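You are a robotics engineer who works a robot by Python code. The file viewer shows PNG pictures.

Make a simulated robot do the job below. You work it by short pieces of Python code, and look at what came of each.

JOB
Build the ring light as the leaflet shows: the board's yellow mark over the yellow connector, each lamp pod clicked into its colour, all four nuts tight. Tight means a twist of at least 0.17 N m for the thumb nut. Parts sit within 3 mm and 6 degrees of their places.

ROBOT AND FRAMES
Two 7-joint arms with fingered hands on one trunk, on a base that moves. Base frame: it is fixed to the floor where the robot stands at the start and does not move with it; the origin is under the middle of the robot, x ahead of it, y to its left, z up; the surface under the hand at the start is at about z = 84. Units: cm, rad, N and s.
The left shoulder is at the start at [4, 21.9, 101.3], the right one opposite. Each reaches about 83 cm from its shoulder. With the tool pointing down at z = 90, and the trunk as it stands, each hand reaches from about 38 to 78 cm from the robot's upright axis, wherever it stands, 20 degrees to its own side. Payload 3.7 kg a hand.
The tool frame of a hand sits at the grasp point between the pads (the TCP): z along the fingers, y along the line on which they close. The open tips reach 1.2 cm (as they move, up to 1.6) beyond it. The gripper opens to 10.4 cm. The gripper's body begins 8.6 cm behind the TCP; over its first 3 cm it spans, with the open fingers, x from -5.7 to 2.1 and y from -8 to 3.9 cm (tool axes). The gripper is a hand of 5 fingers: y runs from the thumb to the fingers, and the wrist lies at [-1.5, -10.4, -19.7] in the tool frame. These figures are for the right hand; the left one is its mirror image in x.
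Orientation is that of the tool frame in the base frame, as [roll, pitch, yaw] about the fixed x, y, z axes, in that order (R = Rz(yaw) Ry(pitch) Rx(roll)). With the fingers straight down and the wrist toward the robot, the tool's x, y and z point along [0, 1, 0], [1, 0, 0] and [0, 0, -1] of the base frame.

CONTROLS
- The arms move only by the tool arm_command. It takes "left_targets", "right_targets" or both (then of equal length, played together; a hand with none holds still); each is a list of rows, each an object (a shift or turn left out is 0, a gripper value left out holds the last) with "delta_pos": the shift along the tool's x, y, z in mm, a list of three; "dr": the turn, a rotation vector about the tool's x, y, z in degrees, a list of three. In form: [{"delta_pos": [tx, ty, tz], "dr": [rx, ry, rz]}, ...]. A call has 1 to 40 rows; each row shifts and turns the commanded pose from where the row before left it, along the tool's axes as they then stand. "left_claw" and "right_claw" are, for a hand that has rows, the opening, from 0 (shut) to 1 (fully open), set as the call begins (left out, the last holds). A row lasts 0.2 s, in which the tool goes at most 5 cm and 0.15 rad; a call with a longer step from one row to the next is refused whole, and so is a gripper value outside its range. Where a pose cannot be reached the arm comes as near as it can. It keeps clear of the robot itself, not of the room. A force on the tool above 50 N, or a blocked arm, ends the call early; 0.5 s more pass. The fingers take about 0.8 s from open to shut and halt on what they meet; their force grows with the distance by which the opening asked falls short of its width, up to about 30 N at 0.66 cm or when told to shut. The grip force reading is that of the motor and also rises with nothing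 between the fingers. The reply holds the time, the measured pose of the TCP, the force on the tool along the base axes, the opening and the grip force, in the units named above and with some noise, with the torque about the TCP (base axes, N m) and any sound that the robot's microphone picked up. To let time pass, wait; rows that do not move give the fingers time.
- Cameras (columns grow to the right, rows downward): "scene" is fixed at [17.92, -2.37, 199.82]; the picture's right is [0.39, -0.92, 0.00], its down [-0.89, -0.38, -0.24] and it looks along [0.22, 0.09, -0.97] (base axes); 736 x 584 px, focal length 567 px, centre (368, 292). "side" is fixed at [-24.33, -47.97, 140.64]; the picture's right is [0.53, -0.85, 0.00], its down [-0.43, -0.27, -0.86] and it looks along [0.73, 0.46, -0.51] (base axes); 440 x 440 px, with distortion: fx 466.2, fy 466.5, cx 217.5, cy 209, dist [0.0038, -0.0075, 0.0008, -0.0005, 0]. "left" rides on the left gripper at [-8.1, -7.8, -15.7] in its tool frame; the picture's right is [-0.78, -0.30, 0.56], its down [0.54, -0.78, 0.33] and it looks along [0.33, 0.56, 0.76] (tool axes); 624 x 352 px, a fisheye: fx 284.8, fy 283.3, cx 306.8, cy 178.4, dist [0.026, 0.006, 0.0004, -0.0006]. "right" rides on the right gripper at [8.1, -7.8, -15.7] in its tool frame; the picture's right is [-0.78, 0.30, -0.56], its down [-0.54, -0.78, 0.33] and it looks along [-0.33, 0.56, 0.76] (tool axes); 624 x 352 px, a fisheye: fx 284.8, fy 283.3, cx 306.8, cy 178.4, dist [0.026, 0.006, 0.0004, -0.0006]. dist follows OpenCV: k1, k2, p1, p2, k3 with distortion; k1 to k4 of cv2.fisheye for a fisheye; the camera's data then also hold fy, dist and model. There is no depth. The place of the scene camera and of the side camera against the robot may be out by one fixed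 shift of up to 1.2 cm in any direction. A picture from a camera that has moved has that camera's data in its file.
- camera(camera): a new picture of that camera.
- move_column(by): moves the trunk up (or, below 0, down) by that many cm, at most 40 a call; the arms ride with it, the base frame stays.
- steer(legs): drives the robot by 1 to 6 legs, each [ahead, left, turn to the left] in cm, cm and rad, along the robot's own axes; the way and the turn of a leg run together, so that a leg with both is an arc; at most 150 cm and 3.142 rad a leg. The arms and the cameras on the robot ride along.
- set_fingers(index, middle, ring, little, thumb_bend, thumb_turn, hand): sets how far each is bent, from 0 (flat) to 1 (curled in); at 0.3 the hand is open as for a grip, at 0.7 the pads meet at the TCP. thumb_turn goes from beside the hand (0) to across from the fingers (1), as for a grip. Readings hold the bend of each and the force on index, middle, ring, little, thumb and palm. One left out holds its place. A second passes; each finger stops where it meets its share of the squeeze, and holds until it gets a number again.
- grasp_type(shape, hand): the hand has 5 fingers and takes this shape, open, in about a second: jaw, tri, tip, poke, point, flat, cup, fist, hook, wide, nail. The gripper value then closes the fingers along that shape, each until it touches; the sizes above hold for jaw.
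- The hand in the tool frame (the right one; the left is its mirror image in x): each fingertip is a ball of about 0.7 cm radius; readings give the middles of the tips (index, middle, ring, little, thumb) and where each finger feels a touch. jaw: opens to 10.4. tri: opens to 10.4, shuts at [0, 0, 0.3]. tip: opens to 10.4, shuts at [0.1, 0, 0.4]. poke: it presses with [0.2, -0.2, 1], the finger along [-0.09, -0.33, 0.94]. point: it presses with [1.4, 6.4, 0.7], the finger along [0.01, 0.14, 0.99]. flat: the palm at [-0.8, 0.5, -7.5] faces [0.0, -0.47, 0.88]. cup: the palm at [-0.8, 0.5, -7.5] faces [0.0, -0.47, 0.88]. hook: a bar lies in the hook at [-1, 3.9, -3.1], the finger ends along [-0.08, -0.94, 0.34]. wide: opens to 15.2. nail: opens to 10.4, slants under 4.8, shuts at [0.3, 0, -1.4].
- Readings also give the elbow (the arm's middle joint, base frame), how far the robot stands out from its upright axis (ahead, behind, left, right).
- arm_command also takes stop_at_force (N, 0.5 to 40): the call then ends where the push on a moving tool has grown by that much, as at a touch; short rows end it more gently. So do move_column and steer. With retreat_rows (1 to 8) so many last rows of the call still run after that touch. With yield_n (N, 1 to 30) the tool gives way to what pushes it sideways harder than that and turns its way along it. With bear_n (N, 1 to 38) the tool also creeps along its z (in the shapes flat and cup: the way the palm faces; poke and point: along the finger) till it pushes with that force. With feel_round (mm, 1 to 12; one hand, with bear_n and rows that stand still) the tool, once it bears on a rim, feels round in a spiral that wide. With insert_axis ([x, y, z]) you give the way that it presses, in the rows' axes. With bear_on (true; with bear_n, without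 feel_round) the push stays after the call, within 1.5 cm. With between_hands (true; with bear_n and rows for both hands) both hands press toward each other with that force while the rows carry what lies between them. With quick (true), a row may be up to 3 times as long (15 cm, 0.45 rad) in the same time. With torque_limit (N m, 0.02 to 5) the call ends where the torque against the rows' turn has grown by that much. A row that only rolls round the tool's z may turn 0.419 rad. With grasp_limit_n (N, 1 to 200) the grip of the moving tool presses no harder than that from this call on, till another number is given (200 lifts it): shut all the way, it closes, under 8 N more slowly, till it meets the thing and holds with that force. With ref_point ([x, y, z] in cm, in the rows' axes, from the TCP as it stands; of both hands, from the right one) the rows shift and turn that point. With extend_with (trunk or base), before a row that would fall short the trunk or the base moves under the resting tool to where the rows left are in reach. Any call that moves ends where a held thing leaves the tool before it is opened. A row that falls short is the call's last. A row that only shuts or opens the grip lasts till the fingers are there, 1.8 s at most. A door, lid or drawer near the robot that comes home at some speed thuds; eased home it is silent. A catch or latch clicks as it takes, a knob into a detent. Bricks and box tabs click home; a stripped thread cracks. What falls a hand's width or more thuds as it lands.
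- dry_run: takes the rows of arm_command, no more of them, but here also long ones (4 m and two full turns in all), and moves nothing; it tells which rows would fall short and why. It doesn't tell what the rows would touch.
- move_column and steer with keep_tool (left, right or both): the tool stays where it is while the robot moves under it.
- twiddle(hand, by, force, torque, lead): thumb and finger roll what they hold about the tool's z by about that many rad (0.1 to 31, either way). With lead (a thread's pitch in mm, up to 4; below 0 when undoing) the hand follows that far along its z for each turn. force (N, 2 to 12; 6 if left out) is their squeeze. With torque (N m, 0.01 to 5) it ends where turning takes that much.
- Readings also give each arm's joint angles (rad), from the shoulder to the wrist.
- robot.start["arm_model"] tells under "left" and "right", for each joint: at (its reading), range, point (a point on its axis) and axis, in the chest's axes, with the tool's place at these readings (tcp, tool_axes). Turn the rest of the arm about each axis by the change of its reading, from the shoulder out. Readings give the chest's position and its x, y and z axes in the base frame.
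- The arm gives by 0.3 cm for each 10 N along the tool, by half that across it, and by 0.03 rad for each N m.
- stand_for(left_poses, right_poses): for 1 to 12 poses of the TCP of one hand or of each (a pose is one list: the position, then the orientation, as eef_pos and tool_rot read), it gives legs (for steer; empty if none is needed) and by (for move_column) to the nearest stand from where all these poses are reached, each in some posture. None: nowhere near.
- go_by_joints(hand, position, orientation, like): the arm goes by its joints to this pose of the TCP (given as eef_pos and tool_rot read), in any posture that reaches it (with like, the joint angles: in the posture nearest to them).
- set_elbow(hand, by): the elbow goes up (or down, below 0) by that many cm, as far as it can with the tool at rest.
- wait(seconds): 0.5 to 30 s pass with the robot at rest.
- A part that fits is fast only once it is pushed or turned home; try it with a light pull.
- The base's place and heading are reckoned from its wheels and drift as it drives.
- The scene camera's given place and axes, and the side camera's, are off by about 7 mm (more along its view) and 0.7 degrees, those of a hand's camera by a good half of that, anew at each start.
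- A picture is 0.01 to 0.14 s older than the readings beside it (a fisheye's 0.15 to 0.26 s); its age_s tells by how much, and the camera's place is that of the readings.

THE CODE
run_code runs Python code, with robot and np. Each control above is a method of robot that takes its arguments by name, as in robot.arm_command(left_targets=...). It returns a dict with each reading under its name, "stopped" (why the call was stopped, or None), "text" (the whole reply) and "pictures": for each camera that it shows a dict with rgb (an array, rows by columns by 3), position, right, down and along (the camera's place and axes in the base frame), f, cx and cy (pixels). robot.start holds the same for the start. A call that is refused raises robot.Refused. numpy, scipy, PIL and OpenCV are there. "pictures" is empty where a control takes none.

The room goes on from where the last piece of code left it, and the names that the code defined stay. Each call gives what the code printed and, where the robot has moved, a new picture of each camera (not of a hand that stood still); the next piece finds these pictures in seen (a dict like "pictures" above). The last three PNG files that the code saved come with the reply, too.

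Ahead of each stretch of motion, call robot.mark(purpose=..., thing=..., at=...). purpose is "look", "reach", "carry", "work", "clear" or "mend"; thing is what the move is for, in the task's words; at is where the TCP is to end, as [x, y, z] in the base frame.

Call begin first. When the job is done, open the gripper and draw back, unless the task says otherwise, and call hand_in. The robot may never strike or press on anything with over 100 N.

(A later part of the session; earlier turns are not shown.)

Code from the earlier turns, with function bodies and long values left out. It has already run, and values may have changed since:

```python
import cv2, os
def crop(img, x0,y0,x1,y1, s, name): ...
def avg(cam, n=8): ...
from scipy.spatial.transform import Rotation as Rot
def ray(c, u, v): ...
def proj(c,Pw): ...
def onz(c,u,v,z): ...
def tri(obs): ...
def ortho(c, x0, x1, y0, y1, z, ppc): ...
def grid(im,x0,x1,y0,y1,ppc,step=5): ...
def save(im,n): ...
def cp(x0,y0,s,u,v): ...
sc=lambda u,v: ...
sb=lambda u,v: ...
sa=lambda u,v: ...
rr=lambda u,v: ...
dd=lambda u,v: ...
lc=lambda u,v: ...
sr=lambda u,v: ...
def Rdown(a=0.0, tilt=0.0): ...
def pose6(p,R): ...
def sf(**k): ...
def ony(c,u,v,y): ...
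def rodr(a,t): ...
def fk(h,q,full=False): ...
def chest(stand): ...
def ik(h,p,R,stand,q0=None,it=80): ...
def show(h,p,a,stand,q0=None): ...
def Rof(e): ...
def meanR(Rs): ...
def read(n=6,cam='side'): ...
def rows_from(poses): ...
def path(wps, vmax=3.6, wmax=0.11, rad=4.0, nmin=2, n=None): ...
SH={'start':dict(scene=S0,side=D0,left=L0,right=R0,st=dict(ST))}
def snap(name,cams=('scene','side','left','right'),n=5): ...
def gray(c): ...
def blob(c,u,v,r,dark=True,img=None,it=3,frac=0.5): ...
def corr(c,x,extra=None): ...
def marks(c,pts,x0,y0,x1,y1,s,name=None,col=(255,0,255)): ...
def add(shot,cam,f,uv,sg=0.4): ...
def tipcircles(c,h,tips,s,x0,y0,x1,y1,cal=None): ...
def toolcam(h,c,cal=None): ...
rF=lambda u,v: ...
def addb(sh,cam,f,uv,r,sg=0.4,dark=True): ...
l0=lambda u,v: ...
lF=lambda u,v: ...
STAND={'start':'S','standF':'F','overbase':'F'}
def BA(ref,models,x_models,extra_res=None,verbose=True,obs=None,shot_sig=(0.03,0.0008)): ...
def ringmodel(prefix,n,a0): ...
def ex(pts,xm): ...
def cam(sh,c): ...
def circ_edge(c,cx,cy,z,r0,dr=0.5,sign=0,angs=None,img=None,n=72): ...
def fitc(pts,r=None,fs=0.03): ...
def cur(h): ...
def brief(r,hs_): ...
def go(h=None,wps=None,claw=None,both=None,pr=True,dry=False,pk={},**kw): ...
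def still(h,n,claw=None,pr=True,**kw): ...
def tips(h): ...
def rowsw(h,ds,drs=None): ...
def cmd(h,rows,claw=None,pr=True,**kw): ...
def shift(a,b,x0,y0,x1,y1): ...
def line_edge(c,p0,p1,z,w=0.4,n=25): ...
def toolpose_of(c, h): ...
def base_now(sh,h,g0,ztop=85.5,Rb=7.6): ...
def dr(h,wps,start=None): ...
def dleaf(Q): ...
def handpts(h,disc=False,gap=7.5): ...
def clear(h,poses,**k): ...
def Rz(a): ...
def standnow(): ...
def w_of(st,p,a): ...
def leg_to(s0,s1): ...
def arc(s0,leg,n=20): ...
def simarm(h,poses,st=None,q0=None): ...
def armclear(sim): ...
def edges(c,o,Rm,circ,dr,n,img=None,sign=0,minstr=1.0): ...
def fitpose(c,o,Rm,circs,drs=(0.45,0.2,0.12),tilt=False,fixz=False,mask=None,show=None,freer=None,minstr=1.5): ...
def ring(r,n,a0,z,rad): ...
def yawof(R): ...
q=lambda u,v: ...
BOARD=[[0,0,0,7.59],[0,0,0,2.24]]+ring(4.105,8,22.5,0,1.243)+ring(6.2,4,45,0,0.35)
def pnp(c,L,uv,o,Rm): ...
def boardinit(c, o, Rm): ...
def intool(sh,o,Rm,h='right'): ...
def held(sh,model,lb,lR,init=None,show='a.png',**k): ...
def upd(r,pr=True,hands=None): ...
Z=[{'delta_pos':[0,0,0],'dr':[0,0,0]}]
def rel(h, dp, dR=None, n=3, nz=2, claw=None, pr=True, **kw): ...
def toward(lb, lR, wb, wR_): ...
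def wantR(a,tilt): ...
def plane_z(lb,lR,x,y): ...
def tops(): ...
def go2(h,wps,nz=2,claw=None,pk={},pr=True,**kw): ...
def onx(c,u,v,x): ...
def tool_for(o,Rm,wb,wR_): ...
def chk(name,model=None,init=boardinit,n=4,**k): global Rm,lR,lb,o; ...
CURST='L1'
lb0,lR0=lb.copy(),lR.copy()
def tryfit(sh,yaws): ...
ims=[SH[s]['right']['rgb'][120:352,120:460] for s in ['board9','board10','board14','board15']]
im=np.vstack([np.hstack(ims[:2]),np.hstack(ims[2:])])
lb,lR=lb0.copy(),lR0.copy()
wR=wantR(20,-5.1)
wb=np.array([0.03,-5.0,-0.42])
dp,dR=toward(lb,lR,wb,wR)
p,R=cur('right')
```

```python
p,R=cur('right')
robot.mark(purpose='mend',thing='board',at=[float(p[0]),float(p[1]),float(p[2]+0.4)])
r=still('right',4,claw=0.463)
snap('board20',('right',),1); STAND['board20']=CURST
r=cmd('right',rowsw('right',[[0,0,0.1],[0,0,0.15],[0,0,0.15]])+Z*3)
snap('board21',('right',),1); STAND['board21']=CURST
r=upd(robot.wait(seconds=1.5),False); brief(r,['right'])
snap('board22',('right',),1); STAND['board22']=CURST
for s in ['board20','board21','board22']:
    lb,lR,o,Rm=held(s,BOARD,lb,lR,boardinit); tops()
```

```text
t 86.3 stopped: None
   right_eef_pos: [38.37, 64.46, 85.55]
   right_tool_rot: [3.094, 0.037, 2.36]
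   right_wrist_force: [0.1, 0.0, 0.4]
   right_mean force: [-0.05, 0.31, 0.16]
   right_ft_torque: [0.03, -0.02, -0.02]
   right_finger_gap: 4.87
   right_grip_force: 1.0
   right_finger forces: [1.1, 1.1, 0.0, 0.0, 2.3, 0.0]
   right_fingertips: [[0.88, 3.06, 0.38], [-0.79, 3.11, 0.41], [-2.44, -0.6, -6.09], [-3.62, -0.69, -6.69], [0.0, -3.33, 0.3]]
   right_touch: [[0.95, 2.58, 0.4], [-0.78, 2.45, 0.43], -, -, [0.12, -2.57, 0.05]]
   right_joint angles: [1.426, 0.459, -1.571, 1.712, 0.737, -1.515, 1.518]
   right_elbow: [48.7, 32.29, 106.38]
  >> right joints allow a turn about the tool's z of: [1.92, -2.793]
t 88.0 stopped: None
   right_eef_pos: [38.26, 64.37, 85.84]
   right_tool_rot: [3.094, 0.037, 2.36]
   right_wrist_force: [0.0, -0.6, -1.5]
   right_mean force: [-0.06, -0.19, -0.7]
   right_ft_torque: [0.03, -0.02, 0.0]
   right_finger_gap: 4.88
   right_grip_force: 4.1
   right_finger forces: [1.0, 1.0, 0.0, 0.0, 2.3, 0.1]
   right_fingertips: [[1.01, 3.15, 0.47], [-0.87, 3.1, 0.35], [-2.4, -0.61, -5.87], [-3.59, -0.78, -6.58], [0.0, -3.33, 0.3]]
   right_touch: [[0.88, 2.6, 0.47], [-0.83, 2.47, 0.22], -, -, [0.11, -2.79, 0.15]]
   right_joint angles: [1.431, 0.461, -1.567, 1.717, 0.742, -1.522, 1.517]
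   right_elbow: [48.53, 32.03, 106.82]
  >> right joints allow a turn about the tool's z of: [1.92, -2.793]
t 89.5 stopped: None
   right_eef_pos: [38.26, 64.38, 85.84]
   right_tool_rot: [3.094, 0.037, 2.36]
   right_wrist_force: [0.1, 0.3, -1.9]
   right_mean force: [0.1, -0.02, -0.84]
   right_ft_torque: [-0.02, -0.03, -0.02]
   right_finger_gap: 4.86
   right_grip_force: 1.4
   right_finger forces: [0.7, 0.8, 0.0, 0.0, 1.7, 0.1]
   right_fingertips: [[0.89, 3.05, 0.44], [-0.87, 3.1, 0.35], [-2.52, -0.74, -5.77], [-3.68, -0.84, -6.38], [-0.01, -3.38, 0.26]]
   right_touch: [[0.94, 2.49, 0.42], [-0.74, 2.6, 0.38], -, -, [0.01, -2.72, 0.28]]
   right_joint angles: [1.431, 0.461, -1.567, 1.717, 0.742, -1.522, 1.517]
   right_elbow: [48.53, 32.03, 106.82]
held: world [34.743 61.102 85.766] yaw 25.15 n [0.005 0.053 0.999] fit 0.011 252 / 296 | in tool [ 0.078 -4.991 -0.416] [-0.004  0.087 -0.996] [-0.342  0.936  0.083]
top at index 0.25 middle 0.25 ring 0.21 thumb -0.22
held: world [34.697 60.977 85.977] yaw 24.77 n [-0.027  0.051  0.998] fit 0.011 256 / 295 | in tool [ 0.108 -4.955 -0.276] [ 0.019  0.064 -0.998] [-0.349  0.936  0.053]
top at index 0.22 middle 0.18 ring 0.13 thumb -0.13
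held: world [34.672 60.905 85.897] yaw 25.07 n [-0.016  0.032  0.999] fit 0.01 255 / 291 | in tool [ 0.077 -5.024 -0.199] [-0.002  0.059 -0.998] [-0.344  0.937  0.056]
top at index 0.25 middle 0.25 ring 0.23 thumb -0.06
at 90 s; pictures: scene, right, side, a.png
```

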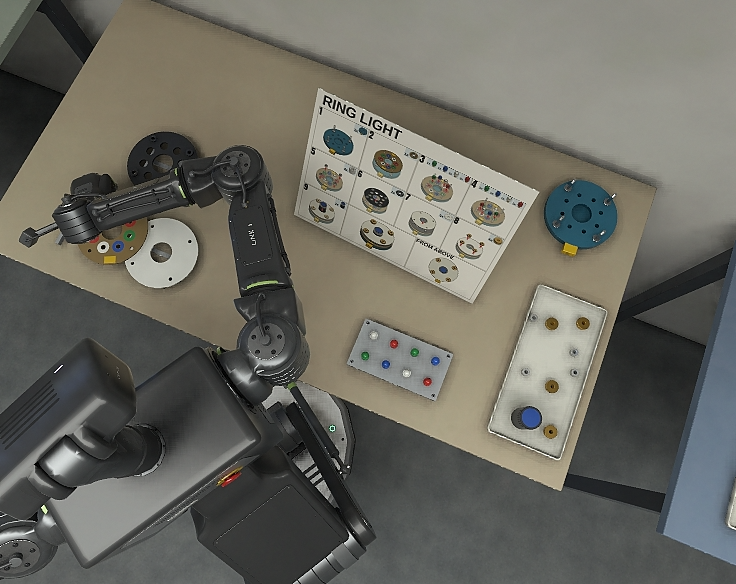

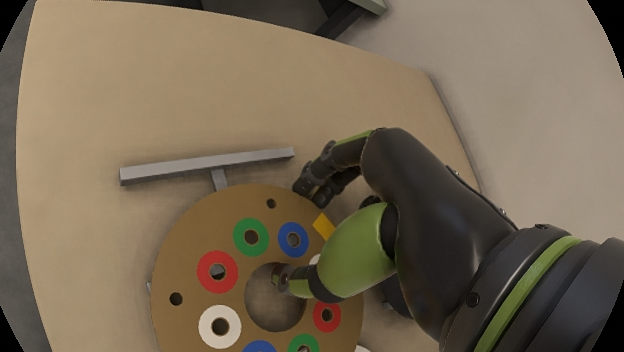

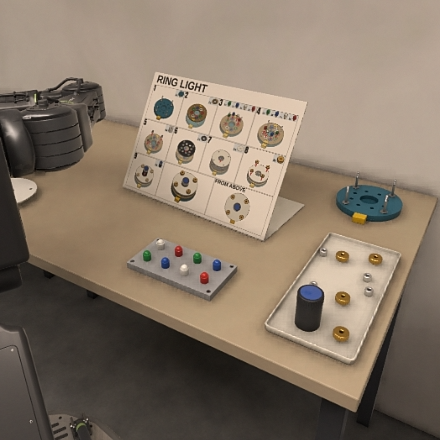

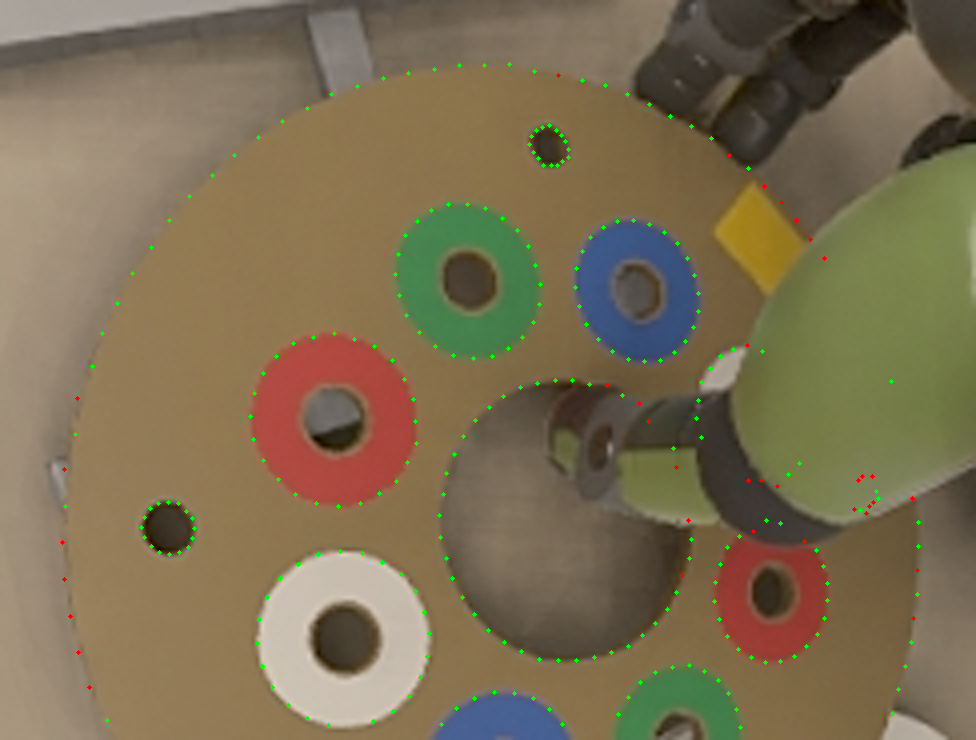

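```python
def ringclosest(q,th=0.3,ri=2.24,ro=7.6):
    r=np.hypot(q[...,0],q[...,1]); rr=np.clip(r,ri,ro); z=np.clip(q[...,2],-th,0)
    return np.stack([q[...,0]*rr/r,q[...,1]*rr/r,z],-1)
def simgrasp(fing,p0,R0=np.eye(3),W=0.8,c=0.1,k=15.,T=24,dt=0.02,g=np.array([0,0,-1.]),pr=(0,2,6,12,24),th=0.3):
    # z up; fing: list of (tip centre, unit axis up the finger)
    p=np.array(p0,float); R=R0.copy(); s=np.linspace(0,2.4,241)[:,None]; out=[]
    for i in range(int(T/dt)+1):
        B=np.eye(6)*1e-2; w=np.r_[W*g,0,0,0]; Ns=[];Hs=[]
        for cc,u in fing:
            q=(cc+s*u-p)@R; cp_=ringclosest(q,th); d=np.linalg.norm(q-cp_,axis=1); j=d.argmin(); pen=0.7-d[j]
            Ns.append(max(pen,0)*k); Hs.append((R@cp_[j]+p-cc)[2])
            if pen>0:
                n=R@(cp_[j]-q[j])/d[j]; r=R@cp_[j]; f=n*pen*k; w+=np.r_[f,np.cross(r,f)]
                J=np.hstack([np.eye(3),-np.array([[0,-r[2],r[1]],[r[2],0,-r[0]],[-r[1],r[0],0]])]); B+=J.T@J/c
        if any(abs(i*dt-t)<dt/2 for t in pr): out.append('t%2d p %s rot %s N %s h %s'%(i*dt,np.round(p,2),np.round(Rot.from_matrix(R).as_rotvec(degrees=True),1),np.round(Ns,1),np.round(Hs,2)))
        if sum(n>0 for n in Ns)<2: out.append('lost at %.1f'%(i*dt)); break
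        v=np.linalg.solve(B,w); p+=v[:3]*dt; R=Rot.from_rotvec(v[3:]*dt).as_matrix()@R
    print('\n'.join(out)); return p,R
def fu(sl,side): a=np.radians(sl); return np.array([0,side*np.sin(a),np.cos(a)])
print('present test'); simgrasp([(np.array([0.85,3.1,-0.4]),fu(27,1)),(np.array([-0.85,3.1,-0.4]),fu(27,1)),(np.array([0,-3.33,-0.3]),fu(10,-1))],[0,-5.0,0.416],Rot.from_euler('x',-5,degrees=True).as_matrix(),pr=(0,1,2,3,4))
for sf,st,yt in [(39,-13,-5.05),(39,-5,-5.05),(39,-20,-5.05),(33,-13,-5.05),(39,-13,-4.85)]:
    print('reverse',sf,st,yt); simgrasp([(np.array([0.6,1.6,-0.4]),fu(sf,1)),(np.array([-1.1,1.6,-0.4]),fu(sf,1)),(np.array([0,yt,-0.3]),fu(st,-1))],[-0.25,3.0,0.3])
```

```text
present test
t 0 p [ 0.   -5.    0.42] rot [-5.  0.  0.] N [1.7 1.7 2. ] h [0.05 0.05 0.22]
t 1 p [ 0.   -5.03  0.32] rot [-4.1  0.   0. ] N [1.4 1.4 2.6] h [0.04 0.04 0.16]
t 2 p [ 0.   -5.04  0.23] rot [-3.3  0.   0. ] N [1.3 1.3 2.8] h [0.03 0.03 0.1 ]
t 3 p [ 0.   -5.05  0.13] rot [-2.3  0.   0. ] N [1.4 1.4 2.9] h [0.02 0.02 0.04]
t 4 p [ 0.   -5.06 -0.03] rot [-1.  0.  0.] N [1.4 1.4 2.9] h [ 0.01  0.01 -0.01]
lost at 9.3
reverse 39 -13 -5.05
t 0 p [-0.25  3.    0.3 ] rot [0. 0. 0.] N [0.  0.  5.9] h [0.4 0.4 0.6]
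lost at 0.0
reverse 39 -5 -5.05
t 0 p [-0.25  3.    0.3 ] rot [0. 0. 0.] N [0.  0.  4.5] h [0.4 0.4 0.6]
lost at 0.0
reverse 39 -20 -5.05
t 0 p [-0.25  3.    0.3 ] rot [0. 0. 0.] N [0.  0.  7.2] h [0.4 0.4 0.6]
lost at 0.0
reverse 33 -13 -5.05
t 0 p [-0.25  3.    0.3 ] rot [0. 0. 0.] N [0.  0.  5.9] h [0.4 0.4 0.6]
lost at 0.0
reverse 39 -13 -4.85
t 0 p [-0.25  3.    0.3 ] rot [0. 0. 0.] N [0.  0.  8.8] h [0.4 0.4 0.6]
lost at 0.0
at 90 s; pictures: none, as the robot has not moved
```

```python
def centre(fing,z,xc,R=np.eye(3)):
    s=np.linspace(0,2.4,241)[:,None]
    def pens(y):
        o_=[]
        for cc,u in fing:
            q=(cc+s*u-[xc,y,z])@R; o_.append(0.7-np.linalg.norm(q-ringclosest(q),axis=1).min())
        return np.array(o_)
    ys=np.linspace(fing[0][0][1]+0.8,fing[0][0][1]+1.9,111); P_=np.array([pens(y) for y in ys]); j=np.abs(P_[:,:-1].sum(1)*0.83-P_[:,-1]).argmin(); return ys[j],P_[j]
for sf,st,yt,z,dz in [(39,-13,-5.35,0.3,0),(39,-5,-5.25,0.3,0),(39,-20,-5.5,0.3,0),(33,-13,-5.35,0.3,0),(39,-13,-5.15,0.3,0),(39,-13,-5.35,0.1,0),(39,-13,-5.35,0.3,0.12)]:
    F_=[(np.array([0.6,1.6+dz,-0.4]),fu(sf,1)),(np.array([-1.1,1.6,-0.4]),fu(sf,1)),(np.array([0,yt,-0.3]),fu(st,-1))]
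    y,pn=centre(F_,z,-0.25); print('reverse',sf,st,yt,z,dz,'pen',pn); simgrasp(F_,[-0.25,y,z],pr=(0,3,10,24))
```

```text
reverse 39 -13 -5.35 0.3 0 pen [0.02  0.02  0.042]
t 0 p [-0.25  3.06  0.3 ] rot [0. 0. 0.] N [0.3 0.3 0.6] h [0.4 0.4 0.6]
t 3 p [-0.25  3.05  0.18] rot [-1.2  0.3 -0. ] N [0.8 0.7 0.9] h [0.32 0.33 0.65]
t10 p [-0.24  3.01 -0.08] rot [-3.9  1.3 -0.1] N [1.1 1.  1.6] h [0.12 0.17 0.72]
lost at 22.2
reverse 39 -5 -5.25 0.3 0 pen [0.02  0.02  0.041]
t 0 p [-0.25  3.06  0.3 ] rot [0. 0. 0.] N [0.3 0.3 0.6] h [0.4 0.4 0.6]
t 3 p [-0.25  3.05  0.17] rot [-1.6  0.3 -0. ] N [0.8 0.7 0.8] h [0.32 0.33 0.68]
t10 p [-0.24  3.   -0.17] rot [-5.8  1.4 -0.1] N [1.  1.  1.4] h [0.09 0.15 0.59]
lost at 21.6
reverse 39 -20 -5.5 0.3 0 pen [0.005 0.005 0.018]
t 0 p [-0.25  3.04  0.3 ] rot [0. 0. 0.] N [0.1 0.1 0.3] h [0.4 0.4 0.6]
t 3 p [-0.25  3.02  0.15] rot [-1.5  0.3 -0. ] N [0.6 0.6 0.7] h [0.29 0.3  0.64]
t10 p [-0.24  2.97 -0.21] rot [-4.3  1.5 -0.1] N [0.8 0.8 1.3] h [0.03 0.06 0.65]
lost at 19.8
reverse 33 -13 -5.35 0.3 0 pen [0.024 0.024 0.042]
t 0 p [-0.25  3.06  0.3 ] rot [0. 0. 0.] N [0.4 0.4 0.6] h [0.4 0.4 0.6]
t 3 p [-0.25  3.05  0.18] rot [-1.3  0.2 -0. ] N [0.8 0.7 0.9] h [0.31 0.32 0.65]
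t10 p [-0.24  3.   -0.1 ] rot [-4.   1.3 -0.1] N [1.1 1.  1.6] h [0.11 0.16 0.72]
lost at 21.9
reverse 39 -13 -5.15 0.3 0 pen [0.083 0.083 0.149]
t 0 p [-0.25  3.15  0.3 ] rot [0. 0. 0.] N [1.3 1.3 2.2] h [0.4 0.4 0.6]
t 3 p [-0.26  3.17  0.36] rot [0.6 0.1 0.1] N [1.2 1.1 1.9] h [0.44 0.44 0.57]
t10 p [-0.26  3.18  0.42] rot [1.3 0.1 0.1] N [1.1 1.  1.5] h [0.48 0.48 0.55]
t24 p [-0.26  3.19  0.45] rot [1.6 0.  0.1] N [1.  0.9 1.4] h [0.49 0.49 0.53]
reverse 39 -13 -5.35 0.1 0 pen [0.049 0.049 0.075]
t 0 p [-0.25  2.98  0.1 ] rot [0. 0. 0.] N [0.7 0.7 1.1] h [0.2 0.2 0.4]
t 3 p [-0.25  2.97 -0.06] rot [-1.4  0.4  0. ] N [0.9 0.8 1.4] h [0.08 0.09 0.42]
t10 p [-0.26  2.94 -0.59] rot [-5.8  1.5 -0. ] N [0.8 0.8 1.4] h [-0.03  0.03  0.47]
lost at 14.4
reverse 39 -13 -5.35 0.3 0.12 pen [-0.037  0.048  0.003]
t 0 p [-0.25  3.1   0.3 ] rot [0. 0. 0.] N [0.  0.7 0. ] h [0.4 0.4 0.6]
lost at 0.0
at 90 s; pictures: none, as the robot has not moved
```

```python
for sf,st,yt,z,dz,W,xt in [(39,-13,-4.95,0.3,0,0.8,0),(39,-13,-4.95,0.3,0.15,0.8,0),(39,-13,-4.95,0.3,0,0.5,0),(39,-13,-4.95,0.3,0,1.2,0),(39,-5,-4.85,0.3,0,0.8,0),(39,-22,-5.1,0.3,0,0.8,0),(39,-13,-4.95,0.3,0,0.8,-0.25),(39,-13,-4.7,0.3,0,0.8,0),(27,6,-4.6,0.3,0,0.8,-0.25)]:
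    F_=[(np.array([0.6,1.6+dz,-0.4]),fu(sf,1)),(np.array([-1.1,1.6,-0.4]),fu(sf,1)),(np.array([xt,yt,-0.3]),fu(st,-1))]
    y,pn=centre(F_,z,-0.25); print('reverse',sf,st,yt,z,dz,W,xt,'pen',pn); simgrasp(F_,[-0.25,y,z],W=W,pr=(0,3,10,24))
```

```text
reverse 39 -13 -4.95 0.3 0 0.8 0 pen [0.155 0.155 0.247]
t 0 p [-0.25  3.25  0.3 ] rot [0. 0. 0.] N [2.3 2.3 3.7] h [0.4 0.4 0.6]
t 3 p [-0.26  3.28  0.54] rot [ 2.6 -0.   0.1] N [1.6 1.5 2.7] h [0.55 0.55 0.49]
t10 p [-0.27  3.31  0.75] rot [ 5.3 -0.2  0.1] N [1.  0.9 1.5] h [0.68 0.67 0.35]
t24 p [-0.27  3.29  0.8 ] rot [ 6.5 -0.3  0.2] N [0.9 0.8 1.2] h [0.69 0.67 0.24]
reverse 39 -13 -4.95 0.3 0.15 0.8 0 pen [0.076 0.184 0.208]
t 0 p [-0.25  3.29  0.3 ] rot [0. 0. 0.] N [1.1 2.8 3.1] h [0.4 0.4 0.6]
t 3 p [-0.28  3.32  0.47] rot [1.8 2.6 0.4] N [1.3 1.5 2.4] h [0.46 0.56 0.53]
t10 p [-0.26  3.34  0.63] rot [3.7 3.4 0.2] N [1.  1.  1.5] h [0.54 0.67 0.42]
t24 p [-0.22  3.33  0.67] rot [ 4.6  4.6 -0.1] N [0.9 0.9 1.3] h [0.53 0.7  0.34]
reverse 39 -13 -4.95 0.3 0 0.5 0 pen [0.155 0.155 0.247]
t 0 p [-0.25  3.25  0.3 ] rot [0. 0. 0.] N [2.3 2.3 3.7] h [0.4 0.4 0.6]
t 3 p [-0.26  3.29  0.6 ] rot [ 3.3 -0.1  0.1] N [1.4 1.3 2.5] h [0.59 0.59 0.46]
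t10 p [-0.27  3.32  0.85] rot [ 6.4 -0.4  0.1] N [0.7 0.6 1. ] h [0.74 0.73 0.3 ]
t24 p [-0.27  3.3   0.89] rot [ 7.4 -0.5  0.2] N [0.5 0.5 0.7] h [0.75 0.73 0.22]
reverse 39 -13 -4.95 0.3 0 1.2 0 pen [0.155 0.155 0.247]
t 0 p [-0.25  3.25  0.3 ] rot [0. 0. 0.] N [2.3 2.3 3.7] h [0.4 0.4 0.6]
t 3 p [-0.26  3.28  0.45] rot [1.6 0.1 0.1] N [1.9 1.8 3. ] h [0.49 0.5  0.54]
t10 p [-0.26  3.3   0.61] rot [3.6 0.  0.1] N [1.5 1.4 2.2] h [0.59 0.59 0.43]
t24 p [-0.26  3.28  0.66] rot [ 4.8 -0.   0.1] N [1.4 1.2 1.9] h [0.6  0.6  0.33]
reverse 39 -5 -4.85 0.3 0 0.8 0 pen [0.155 0.155 0.25 ]
t 0 p [-0.25  3.25  0.3 ] rot [0. 0. 0.] N [2.3 2.3 3.8] h [0.4 0.4 0.6]
t 3 p [-0.26  3.3   0.49] rot [ 1.2 -0.   0.1] N [1.7 1.6 3. ] h [0.55 0.55 0.63]
t10 p [-0.27  3.38  0.68] rot [ 1.9 -0.3  0.1] N [1.2 1.1 1.9] h [0.72 0.7  0.72]
t24 p [-0.27  3.43  0.67] rot [-0.1 -0.4  0.1] N [1.1 1.  1.5] h [0.78 0.77 0.98]
reverse 39 -22 -5.1 0.3 0 0.8 0 pen [0.148 0.148 0.235]
t 0 p [-0.25  3.24  0.3 ] rot [0. 0. 0.] N [2.2 2.2 3.5] h [0.4 0.4 0.6]
t 3 p [-0.26  3.24  0.54] rot [3.5 0.  0.1] N [1.4 1.3 2.2] h [0.53 0.53 0.39]
t10 p [-0.26  3.2   0.67] rot [ 6.1 -0.1  0.1] N [0.8 0.8 1.1] h [0.57 0.56 0.17]
t24 p [-0.25  3.1   0.61] rot [7.3 0.1 0.1] N [0.8 0.7 0.9] h [ 0.47  0.47 -0.05]
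reverse 39 -13 -4.95 0.3 0 0.8 -0.25 pen [0.155 0.155 0.25 ]
t 0 p [-0.25  3.25  0.3 ] rot [0. 0. 0.] N [2.3 2.3 3.8] h [0.4 0.4 0.6]
t 3 p [-0.25  3.29  0.54] rot [2.7 0.  0. ] N [1.6 1.6 2.7] h [0.55 0.55 0.49]
t10 p [-0.25  3.31  0.76] rot [ 5.4  0.  -0. ] N [1.  1.  1.5] h [0.68 0.68 0.34]
t24 p [-0.25  3.29  0.81] rot [ 6.6  0.  -0. ] N [0.8 0.8 1.2] h [0.68 0.68 0.24]
reverse 39 -13 -4.7 0.3 0 0.8 0 pen [0.234 0.234 0.383]
t 0 p [-0.25  3.36  0.3 ] rot [0. 0. 0.] N [3.5 3.5 5.7] h [0.4 0.4 0.6]
t 3 p [-0.27  3.41  0.77] rot [ 5.3 -0.1  0.2] N [2.  1.9 3.7] h [0.69 0.69 0.37]
t10 p [-0.28  3.43  1.13] rot [10.1 -0.5  0.2] N [0.9 0.8 1.3] h [0.9  0.88 0.1 ]
t24 p [-0.29  3.38  1.15] rot [11.5 -0.7  0.3] N [0.7 0.7 1. ] h [ 0.88  0.85 -0.06]
reverse 27 6 -4.6 0.3 0 0.8 -0.25 pen [0.226 0.226 0.37 ]
t 0 p [-0.25  3.3   0.3 ] rot [0. 0. 0.] N [3.4 3.4 5.6] h [0.4 0.4 0.3]
t 3 p [-0.25  3.34  0.48] rot [-0.5  0.   0. ] N [2.6 2.6 4.6] h [0.6  0.6  0.55]
t10 p [-0.25  3.39  0.56] rot [-4.1  0.  -0. ] N [1.9 1.9 3. ] h [0.8 0.8 1.1]
t24 p [-0.25  3.18 -0.09] rot [-17.   0.  -0.] N [0.8 0.8 0.8] h [0.58 0.58 2.15]
at 90 s; pictures: none, as the robot has not moved
```

```python
p,R=cur('right')
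oB,RB=np.array([34.72,61.0,85.76]),Rot.from_rotvec([-0.053,0.006,0]).as_matrix()@Rz(25.2)
wR=wantR(10,0); wb=np.array([0.0,2.92,2.0])
pt,Rt=tool_for(oB,RB,wb,wR); print(pt,Rt[:,1],Rt[:,2])
print(dr('right',[(p+[0,0,2.3],R),(pt,Rt)]))
robot.mark(purpose='mend',thing='board',at=[float(v) for v in pt])
cmd('right',Z*1+rows_from(path([(p,R),(p+[-0.15,-0.15,1.0],R),(p+[-0.6,-0.6,2.3],R)],n=4)),claw=0.56,pr=False)
go2('right',[(pt,Rt)],nz=0,claw=0.225)
r=upd(robot.set_fingers(thumb_bend=0.29,hand='right'),False); brief(r,['right']); print(r['right_bend'])
p,R=cur('right'); lb,lR=R.T@(oB-p),R.T@RB
chk('board23')
```

```text
[32.346 59.426 87.861] [ 0.817  0.575 -0.035] [-0.006 -0.053 -0.999]
every row is in reach
t 92.9 stopped: None
   right_eef_pos: [32.43, 59.27, 87.8]
   right_tool_rot: [-3.113, 0.037, 2.189]
   right_wrist_force: [0.1, 0.1, 0.1]
   right_ft_torque: [0.02, -0.04, 0.02]
   right_finger_gap: 2.36
   right_grip_force: 0.0
   right_finger forces: [0.0, 0.0, 0.0, 0.0, 0.0, 0.1]
   right_fingertips: [[0.82, 1.73, 0.39], [-0.91, 1.67, 0.32], [-2.4, -0.69, -5.55], [-3.57, -0.73, -6.17], [0.13, -1.67, 0.21]]
   right_joint angles: [1.435, 0.393, -1.508, 1.88, 0.86, -1.822, 1.787]
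   right_elbow: [47.36, 34.12, 106.82]
  >> right joints allow a turn about the tool's z of: [1.571, -4.189]
t 93.9 stopped: None
   right_eef_pos: [32.41, 59.29, 87.82]
   right_tool_rot: [-3.114, 0.038, 2.193]
   right_wrist_force: [0.2, -0.4, 0.0]
   right_mean force: [-0.15, 0.07, 0.03]
   right_ft_torque: [0.03, 0.0, -0.04]
   right_finger_gap: 6.44
   right_grip_force: 0.0
   right_finger forces: [0.0, 0.0, 0.1, 0.0, 0.0, 0.0]
   right_fingertips: [[0.82, 1.73, 0.39], [-0.9, 1.92, 0.34], [-2.41, -0.69, -5.49], [-3.6, -0.8, -6.08], [-0.78, -5.99, 0.05]]
   right_joint angles: [1.435, 0.391, -1.508, 1.88, 0.86, -1.82, 1.785]
   right_elbow: [47.36, 34.12, 106.82]
[0.61, 0.61, 0.95, 0.96, 0.33, 1.0]
held: world [34.732 60.907 85.732] yaw 25.11 n [0.004 0.054 0.999] fit 0.015 297 / 353 | in tool [-0.108  2.838  2.034] [ 0.004  0.005 -1.   ] [-0.18   0.984  0.004]
top at index 2.04 middle 2.03 ring 2.02 thumb 2.01
at 94 s; pictures: scene, right, side, a.png
```

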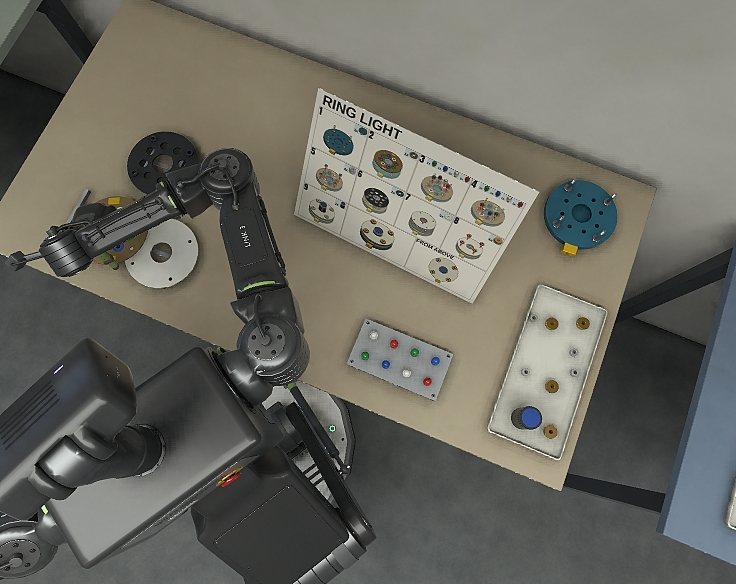

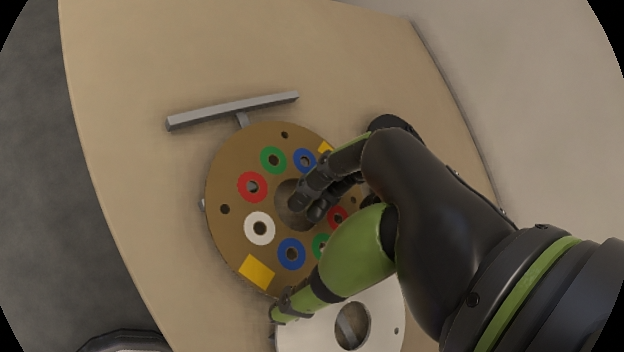

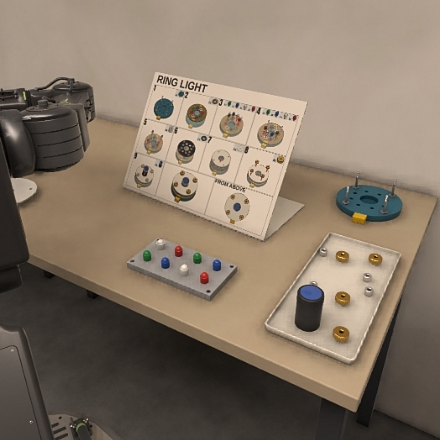

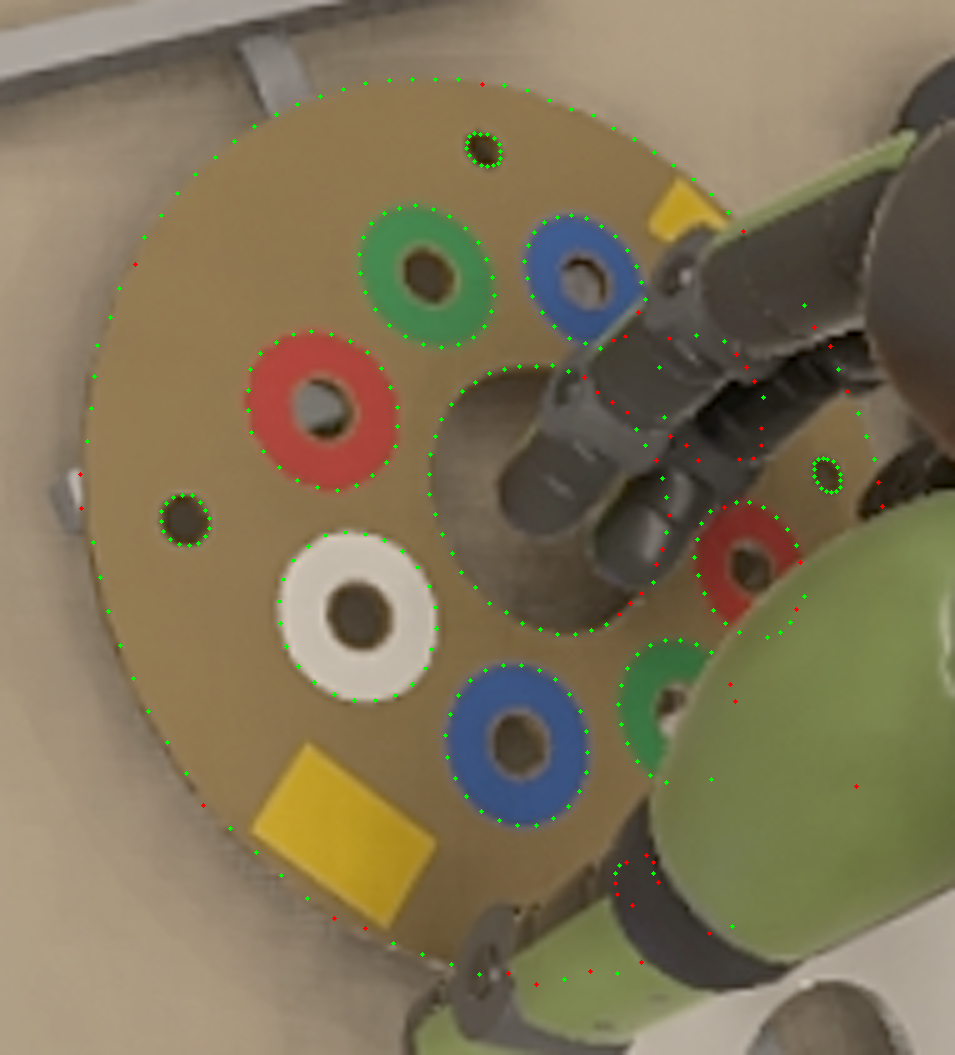

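```python
c=cam('board23','right')
WH=[[0,0,0,7.59],[0,0,0,2.24]]+[b for b in BOARD[10:]]
oW,RW,info=fitpose(c,[34.45,49.15,85.6],Rz(0.6),WH,drs=(0.9,0.45,0.2,0.12),fixz=True); print('white',oW,yawof(RW),info['med'],info['inl'],info['n'])
th=tips('right')[4]; cl=np.linalg.norm(th[:2]-oW[:2])-7.6-0.7; print('thumb',th,'clear of white',cl)
if cl>0.3:
    w1=toward(lb,lR,np.array([-0.03,2.82,0.05]),wantR(10,0)); w2=toward(lb,lR,np.array([-0.03,3.12,-0.45]),wantR(10,0))
    p,R=cur('right'); robot.mark(purpose='reach',thing='board',at=[float(v) for v in p+R@w2[0]])
    r=cmd('right',rows_from(path([(np.zeros(3),np.eye(3)),w1,w2],n=7,rad=0.3))+Z*3,stop_at_force=3)
    lb,lR=np.array([0,3.12,-0.45]),wantR(10,0)
    chk('board24')
```

```text
white [34.254 49.14  85.6  ] -0.5960460506816999 0.018 80 110
thumb [27.995 55.17  87.965] clear of white 0.3905892670277098
t 96.0 stopped: None
   right_eef_pos: [31.94, 59.15, 85.57]
   right_tool_rot: [-3.103, 0.041, 2.184]
   right_wrist_force: [0.4, 0.0, -0.5]
   right_mean force: [0.04, -0.22, -0.08]
   right_ft_torque: [-0.02, -0.01, 0.01]
   right_finger_gap: 6.47
   right_grip_force: 0.0
   right_finger forces: [0.0, 0.1, 0.1, 0.1, 0.0, 0.0]
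   right_fingertips: [[0.82, 1.73, 0.39], [-0.9, 1.92, 0.34], [-2.41, -0.69, -5.49], [-3.6, -0.8, -6.08], [-0.78, -5.99, 0.05]]
   right_joint angles: [1.407, 0.386, -1.55, 1.873, 0.836, -1.792, 1.822]
   right_elbow: [47.28, 33.87, 106.07]
  >> right joints allow a turn about the tool's z of: [1.571, -4.189]
held: world [34.73  60.935 85.714] yaw 25.14 n [0.003 0.053 0.999] fit 0.016 255 / 331 | in tool [-0.144  3.204 -0.372] [ 0.001 -0.004 -1.   ] [-0.171  0.985 -0.004]
top at index -0.37 middle -0.37 ring -0.37 thumb -0.35
at 96 s; pictures: scene, right, side, a.png
```

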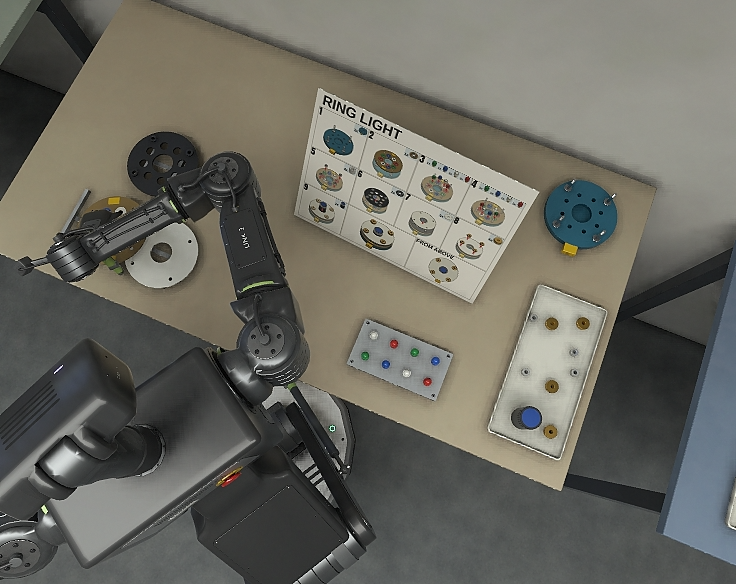

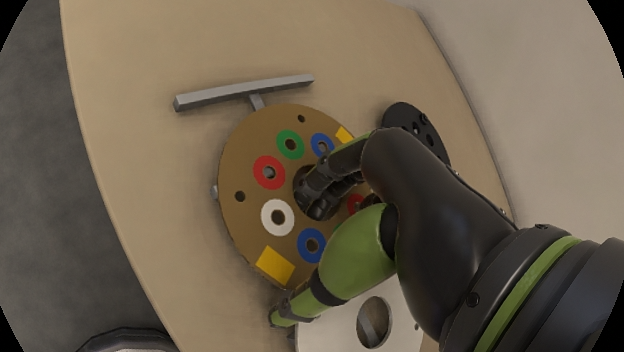

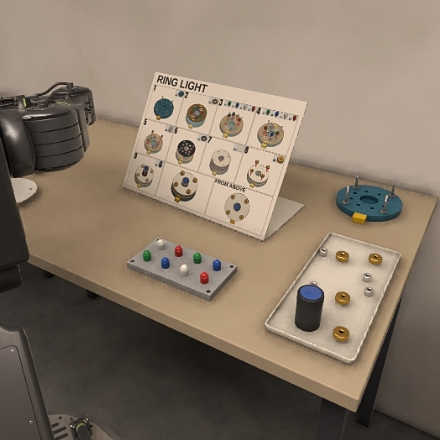

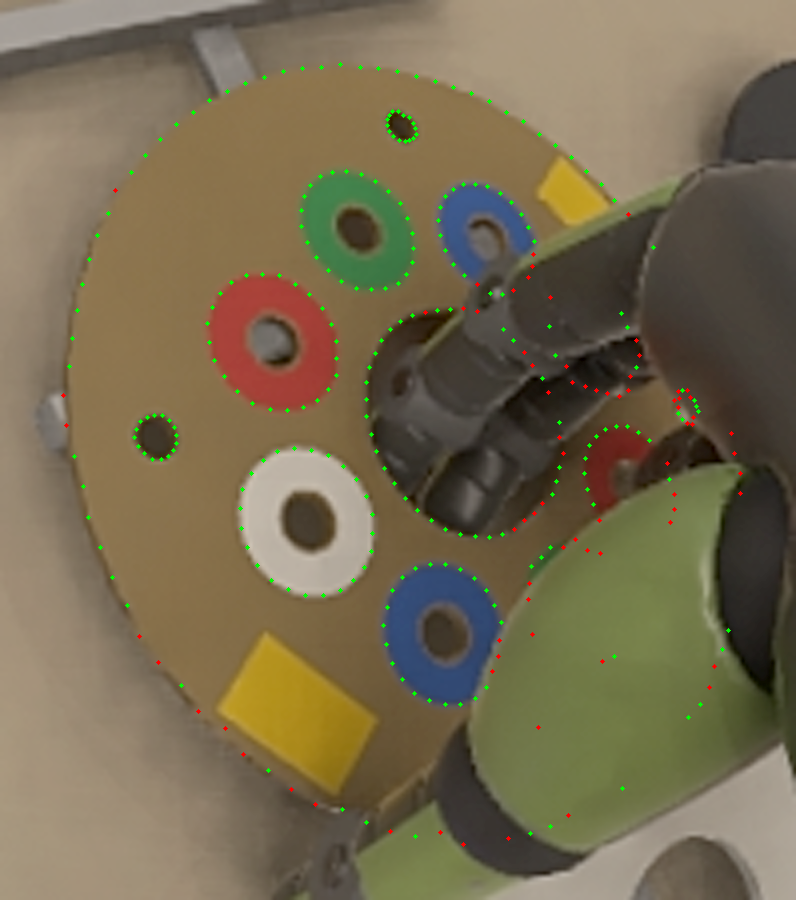

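```python
p,R=cur('right'); robot.mark(purpose='reach',thing='board',at=[float(v) for v in p])
r=upd(robot.set_fingers(thumb_bend=0.385,hand='right'),False); brief(r,['right']); print(r['right_bend'])
snap('board25',('right',),1); STAND['board25']=CURST
ff=r['right_finger forces']; shots=['board25']
if 1.8<ff[4]<9:
    robot.mark(purpose='carry',thing='board',at=[float(p[0]),float(p[1]),float(p[2]+0.7)])
    r=cmd('right',rowsw('right',[[0,0,0.15],[0,0,0.3],[0,0,0.25]])+Z*2)
    snap('board26',('right',),1); STAND['board26']=CURST
    r=upd(robot.wait(seconds=1.5),False); brief(r,['right'])
    snap('board27',('right',),1); STAND['board27']=CURST; shots+=['board26','board27']
def topsr(): print('top at index %.2f middle %.2f thumb %.2f'%tuple(plane_z(lb,lR,*xy) for xy in [(1.2,1.4),(-1.2,1.4),(-0.6,-4.1)]))
for s in shots:
    lb,lR,o,Rm=held(s,BOARD,lb,lR,boardinit); topsr()
```

```text
t 97.3 stopped: None
   right_eef_pos: [31.94, 59.15, 85.57]
   right_tool_rot: [-3.103, 0.041, 2.184]
   right_wrist_force: [0.3, 0.4, -0.5]
   right_mean force: [0.09, 0.05, -0.3]
   right_ft_torque: [-0.01, -0.02, 0.0]
   right_finger_gap: 5.16
   right_grip_force: 0.7
   right_finger forces: [0.5, 0.5, 0.0, 0.0, 1.0, 0.1]
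   right_fingertips: [[0.73, 1.89, 0.38], [-0.9, 1.92, 0.34], [-2.41, -0.69, -5.49], [-3.6, -0.8, -6.08], [-0.28, -4.72, 0.36]]
   right_touch: [[1.16, 1.54, -0.1], [-1.06, 1.51, 0.07], -, -, [-0.22, -3.96, 0.04]]
   right_joint angles: [1.405, 0.386, -1.55, 1.873, 0.836, -1.792, 1.822]
   right_elbow: [47.28, 33.87, 106.07]
[0.61, 0.6, 0.95, 0.96, 0.37, 1.0]
held: world [34.839 61.262 85.745] yaw 24.98 n [0.003 0.058 0.998] fit 0.015 277 / 347 | in tool [ 0.06   3.479 -0.423] [ 0.005 -0.001 -1.   ] [-0.173  0.985 -0.002]
top at index -0.41 middle -0.43 thumb -0.42
at 97 s; pictures: scene, right, side, a.png
```

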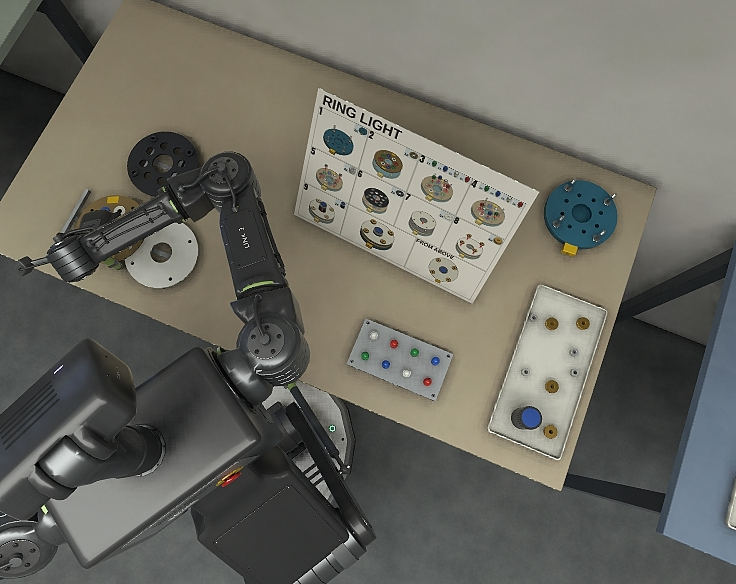

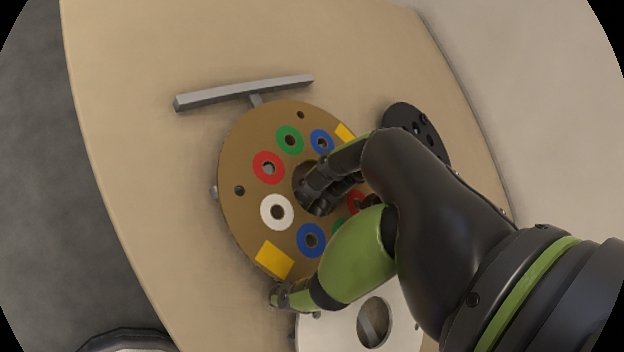

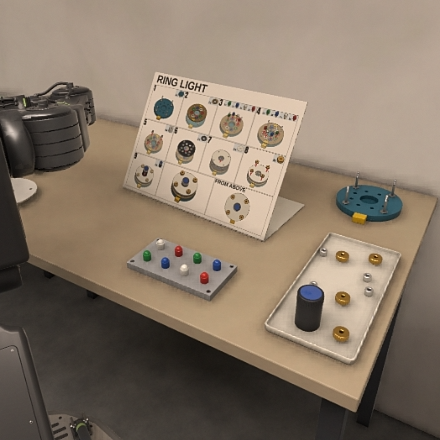

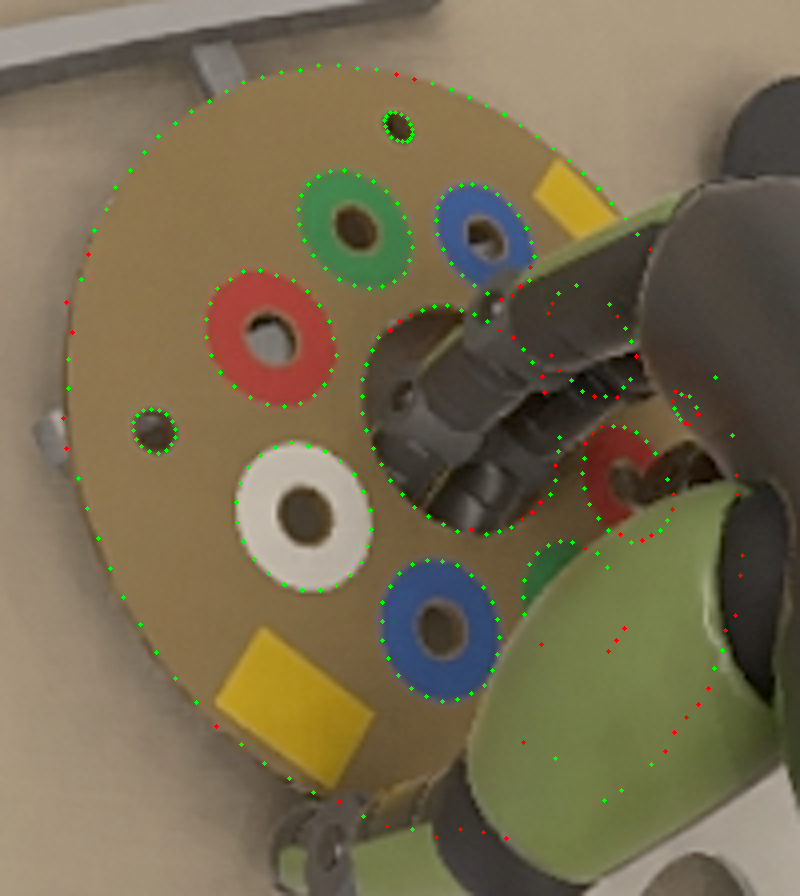

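```python
r=upd(robot.set_fingers(thumb_bend=0.403,hand='right'),False); brief(r,['right']); print(r['right_bend'])
snap('board25',('right',),1); STAND['board25']=CURST
ff=r['right_finger forces']; shots=['board25']
if 1.6<ff[4]<9:
    robot.mark(purpose='carry',thing='board',at=[float(p[0]),float(p[1]),float(p[2]+0.7)])
    r=cmd('right',rowsw('right',[[0,0,0.15],[0,0,0.3],[0,0,0.25]])+Z*2)
    snap('board26',('right',),1); STAND['board26']=CURST
    r=upd(robot.wait(seconds=1.5),False); brief(r,['right'])
    snap('board27',('right',),1); STAND['board27']=CURST; shots+=['board26','board27']
for s in shots:
    lb,lR,o,Rm=held(s,BOARD,lb,lR,boardinit); topsr()
```

```text
t 98.2 stopped: None
   right_eef_pos: [31.95, 59.16, 85.56]
   right_tool_rot: [-3.103, 0.041, 2.184]
   right_wrist_force: [0.0, 1.6, -0.1]
   right_mean force: [0.06, -0.31, -0.06]
   right_ft_torque: [-0.04, 0.0, -0.01]
   right_finger_gap: 5.16
   right_grip_force: 0.5
   right_finger forces: [0.5, 0.3, 0.0, 0.1, 0.5, 0.0]
   right_fingertips: [[0.73, 1.89, 0.38], [-0.93, 2.0, 0.39], [-2.41, -0.69, -5.49], [-3.6, -0.8, -6.08], [-0.28, -4.72, 0.36]]
   right_touch: [[1.16, 1.56, -0.06], -, -, -, [-0.19, -4.02, 0.02]]
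   right_joint angles: [1.405, 0.386, -1.552, 1.873, 0.836, -1.792, 1.822]
   right_elbow: [47.28, 33.87, 106.07]
[0.6, 0.6, 0.95, 0.96, 0.42, 1.0]
held: world [34.917 61.341 85.7  ] yaw 25.03 n [0.003 0.055 0.998] fit 0.017 277 / 349 | in tool [ 0.083  3.588 -0.391] [ 0.002 -0.003 -1.   ] [-0.172  0.985 -0.003]
top at index -0.38 middle -0.39 thumb -0.37
at 98 s; pictures: scene, side, a.png
```

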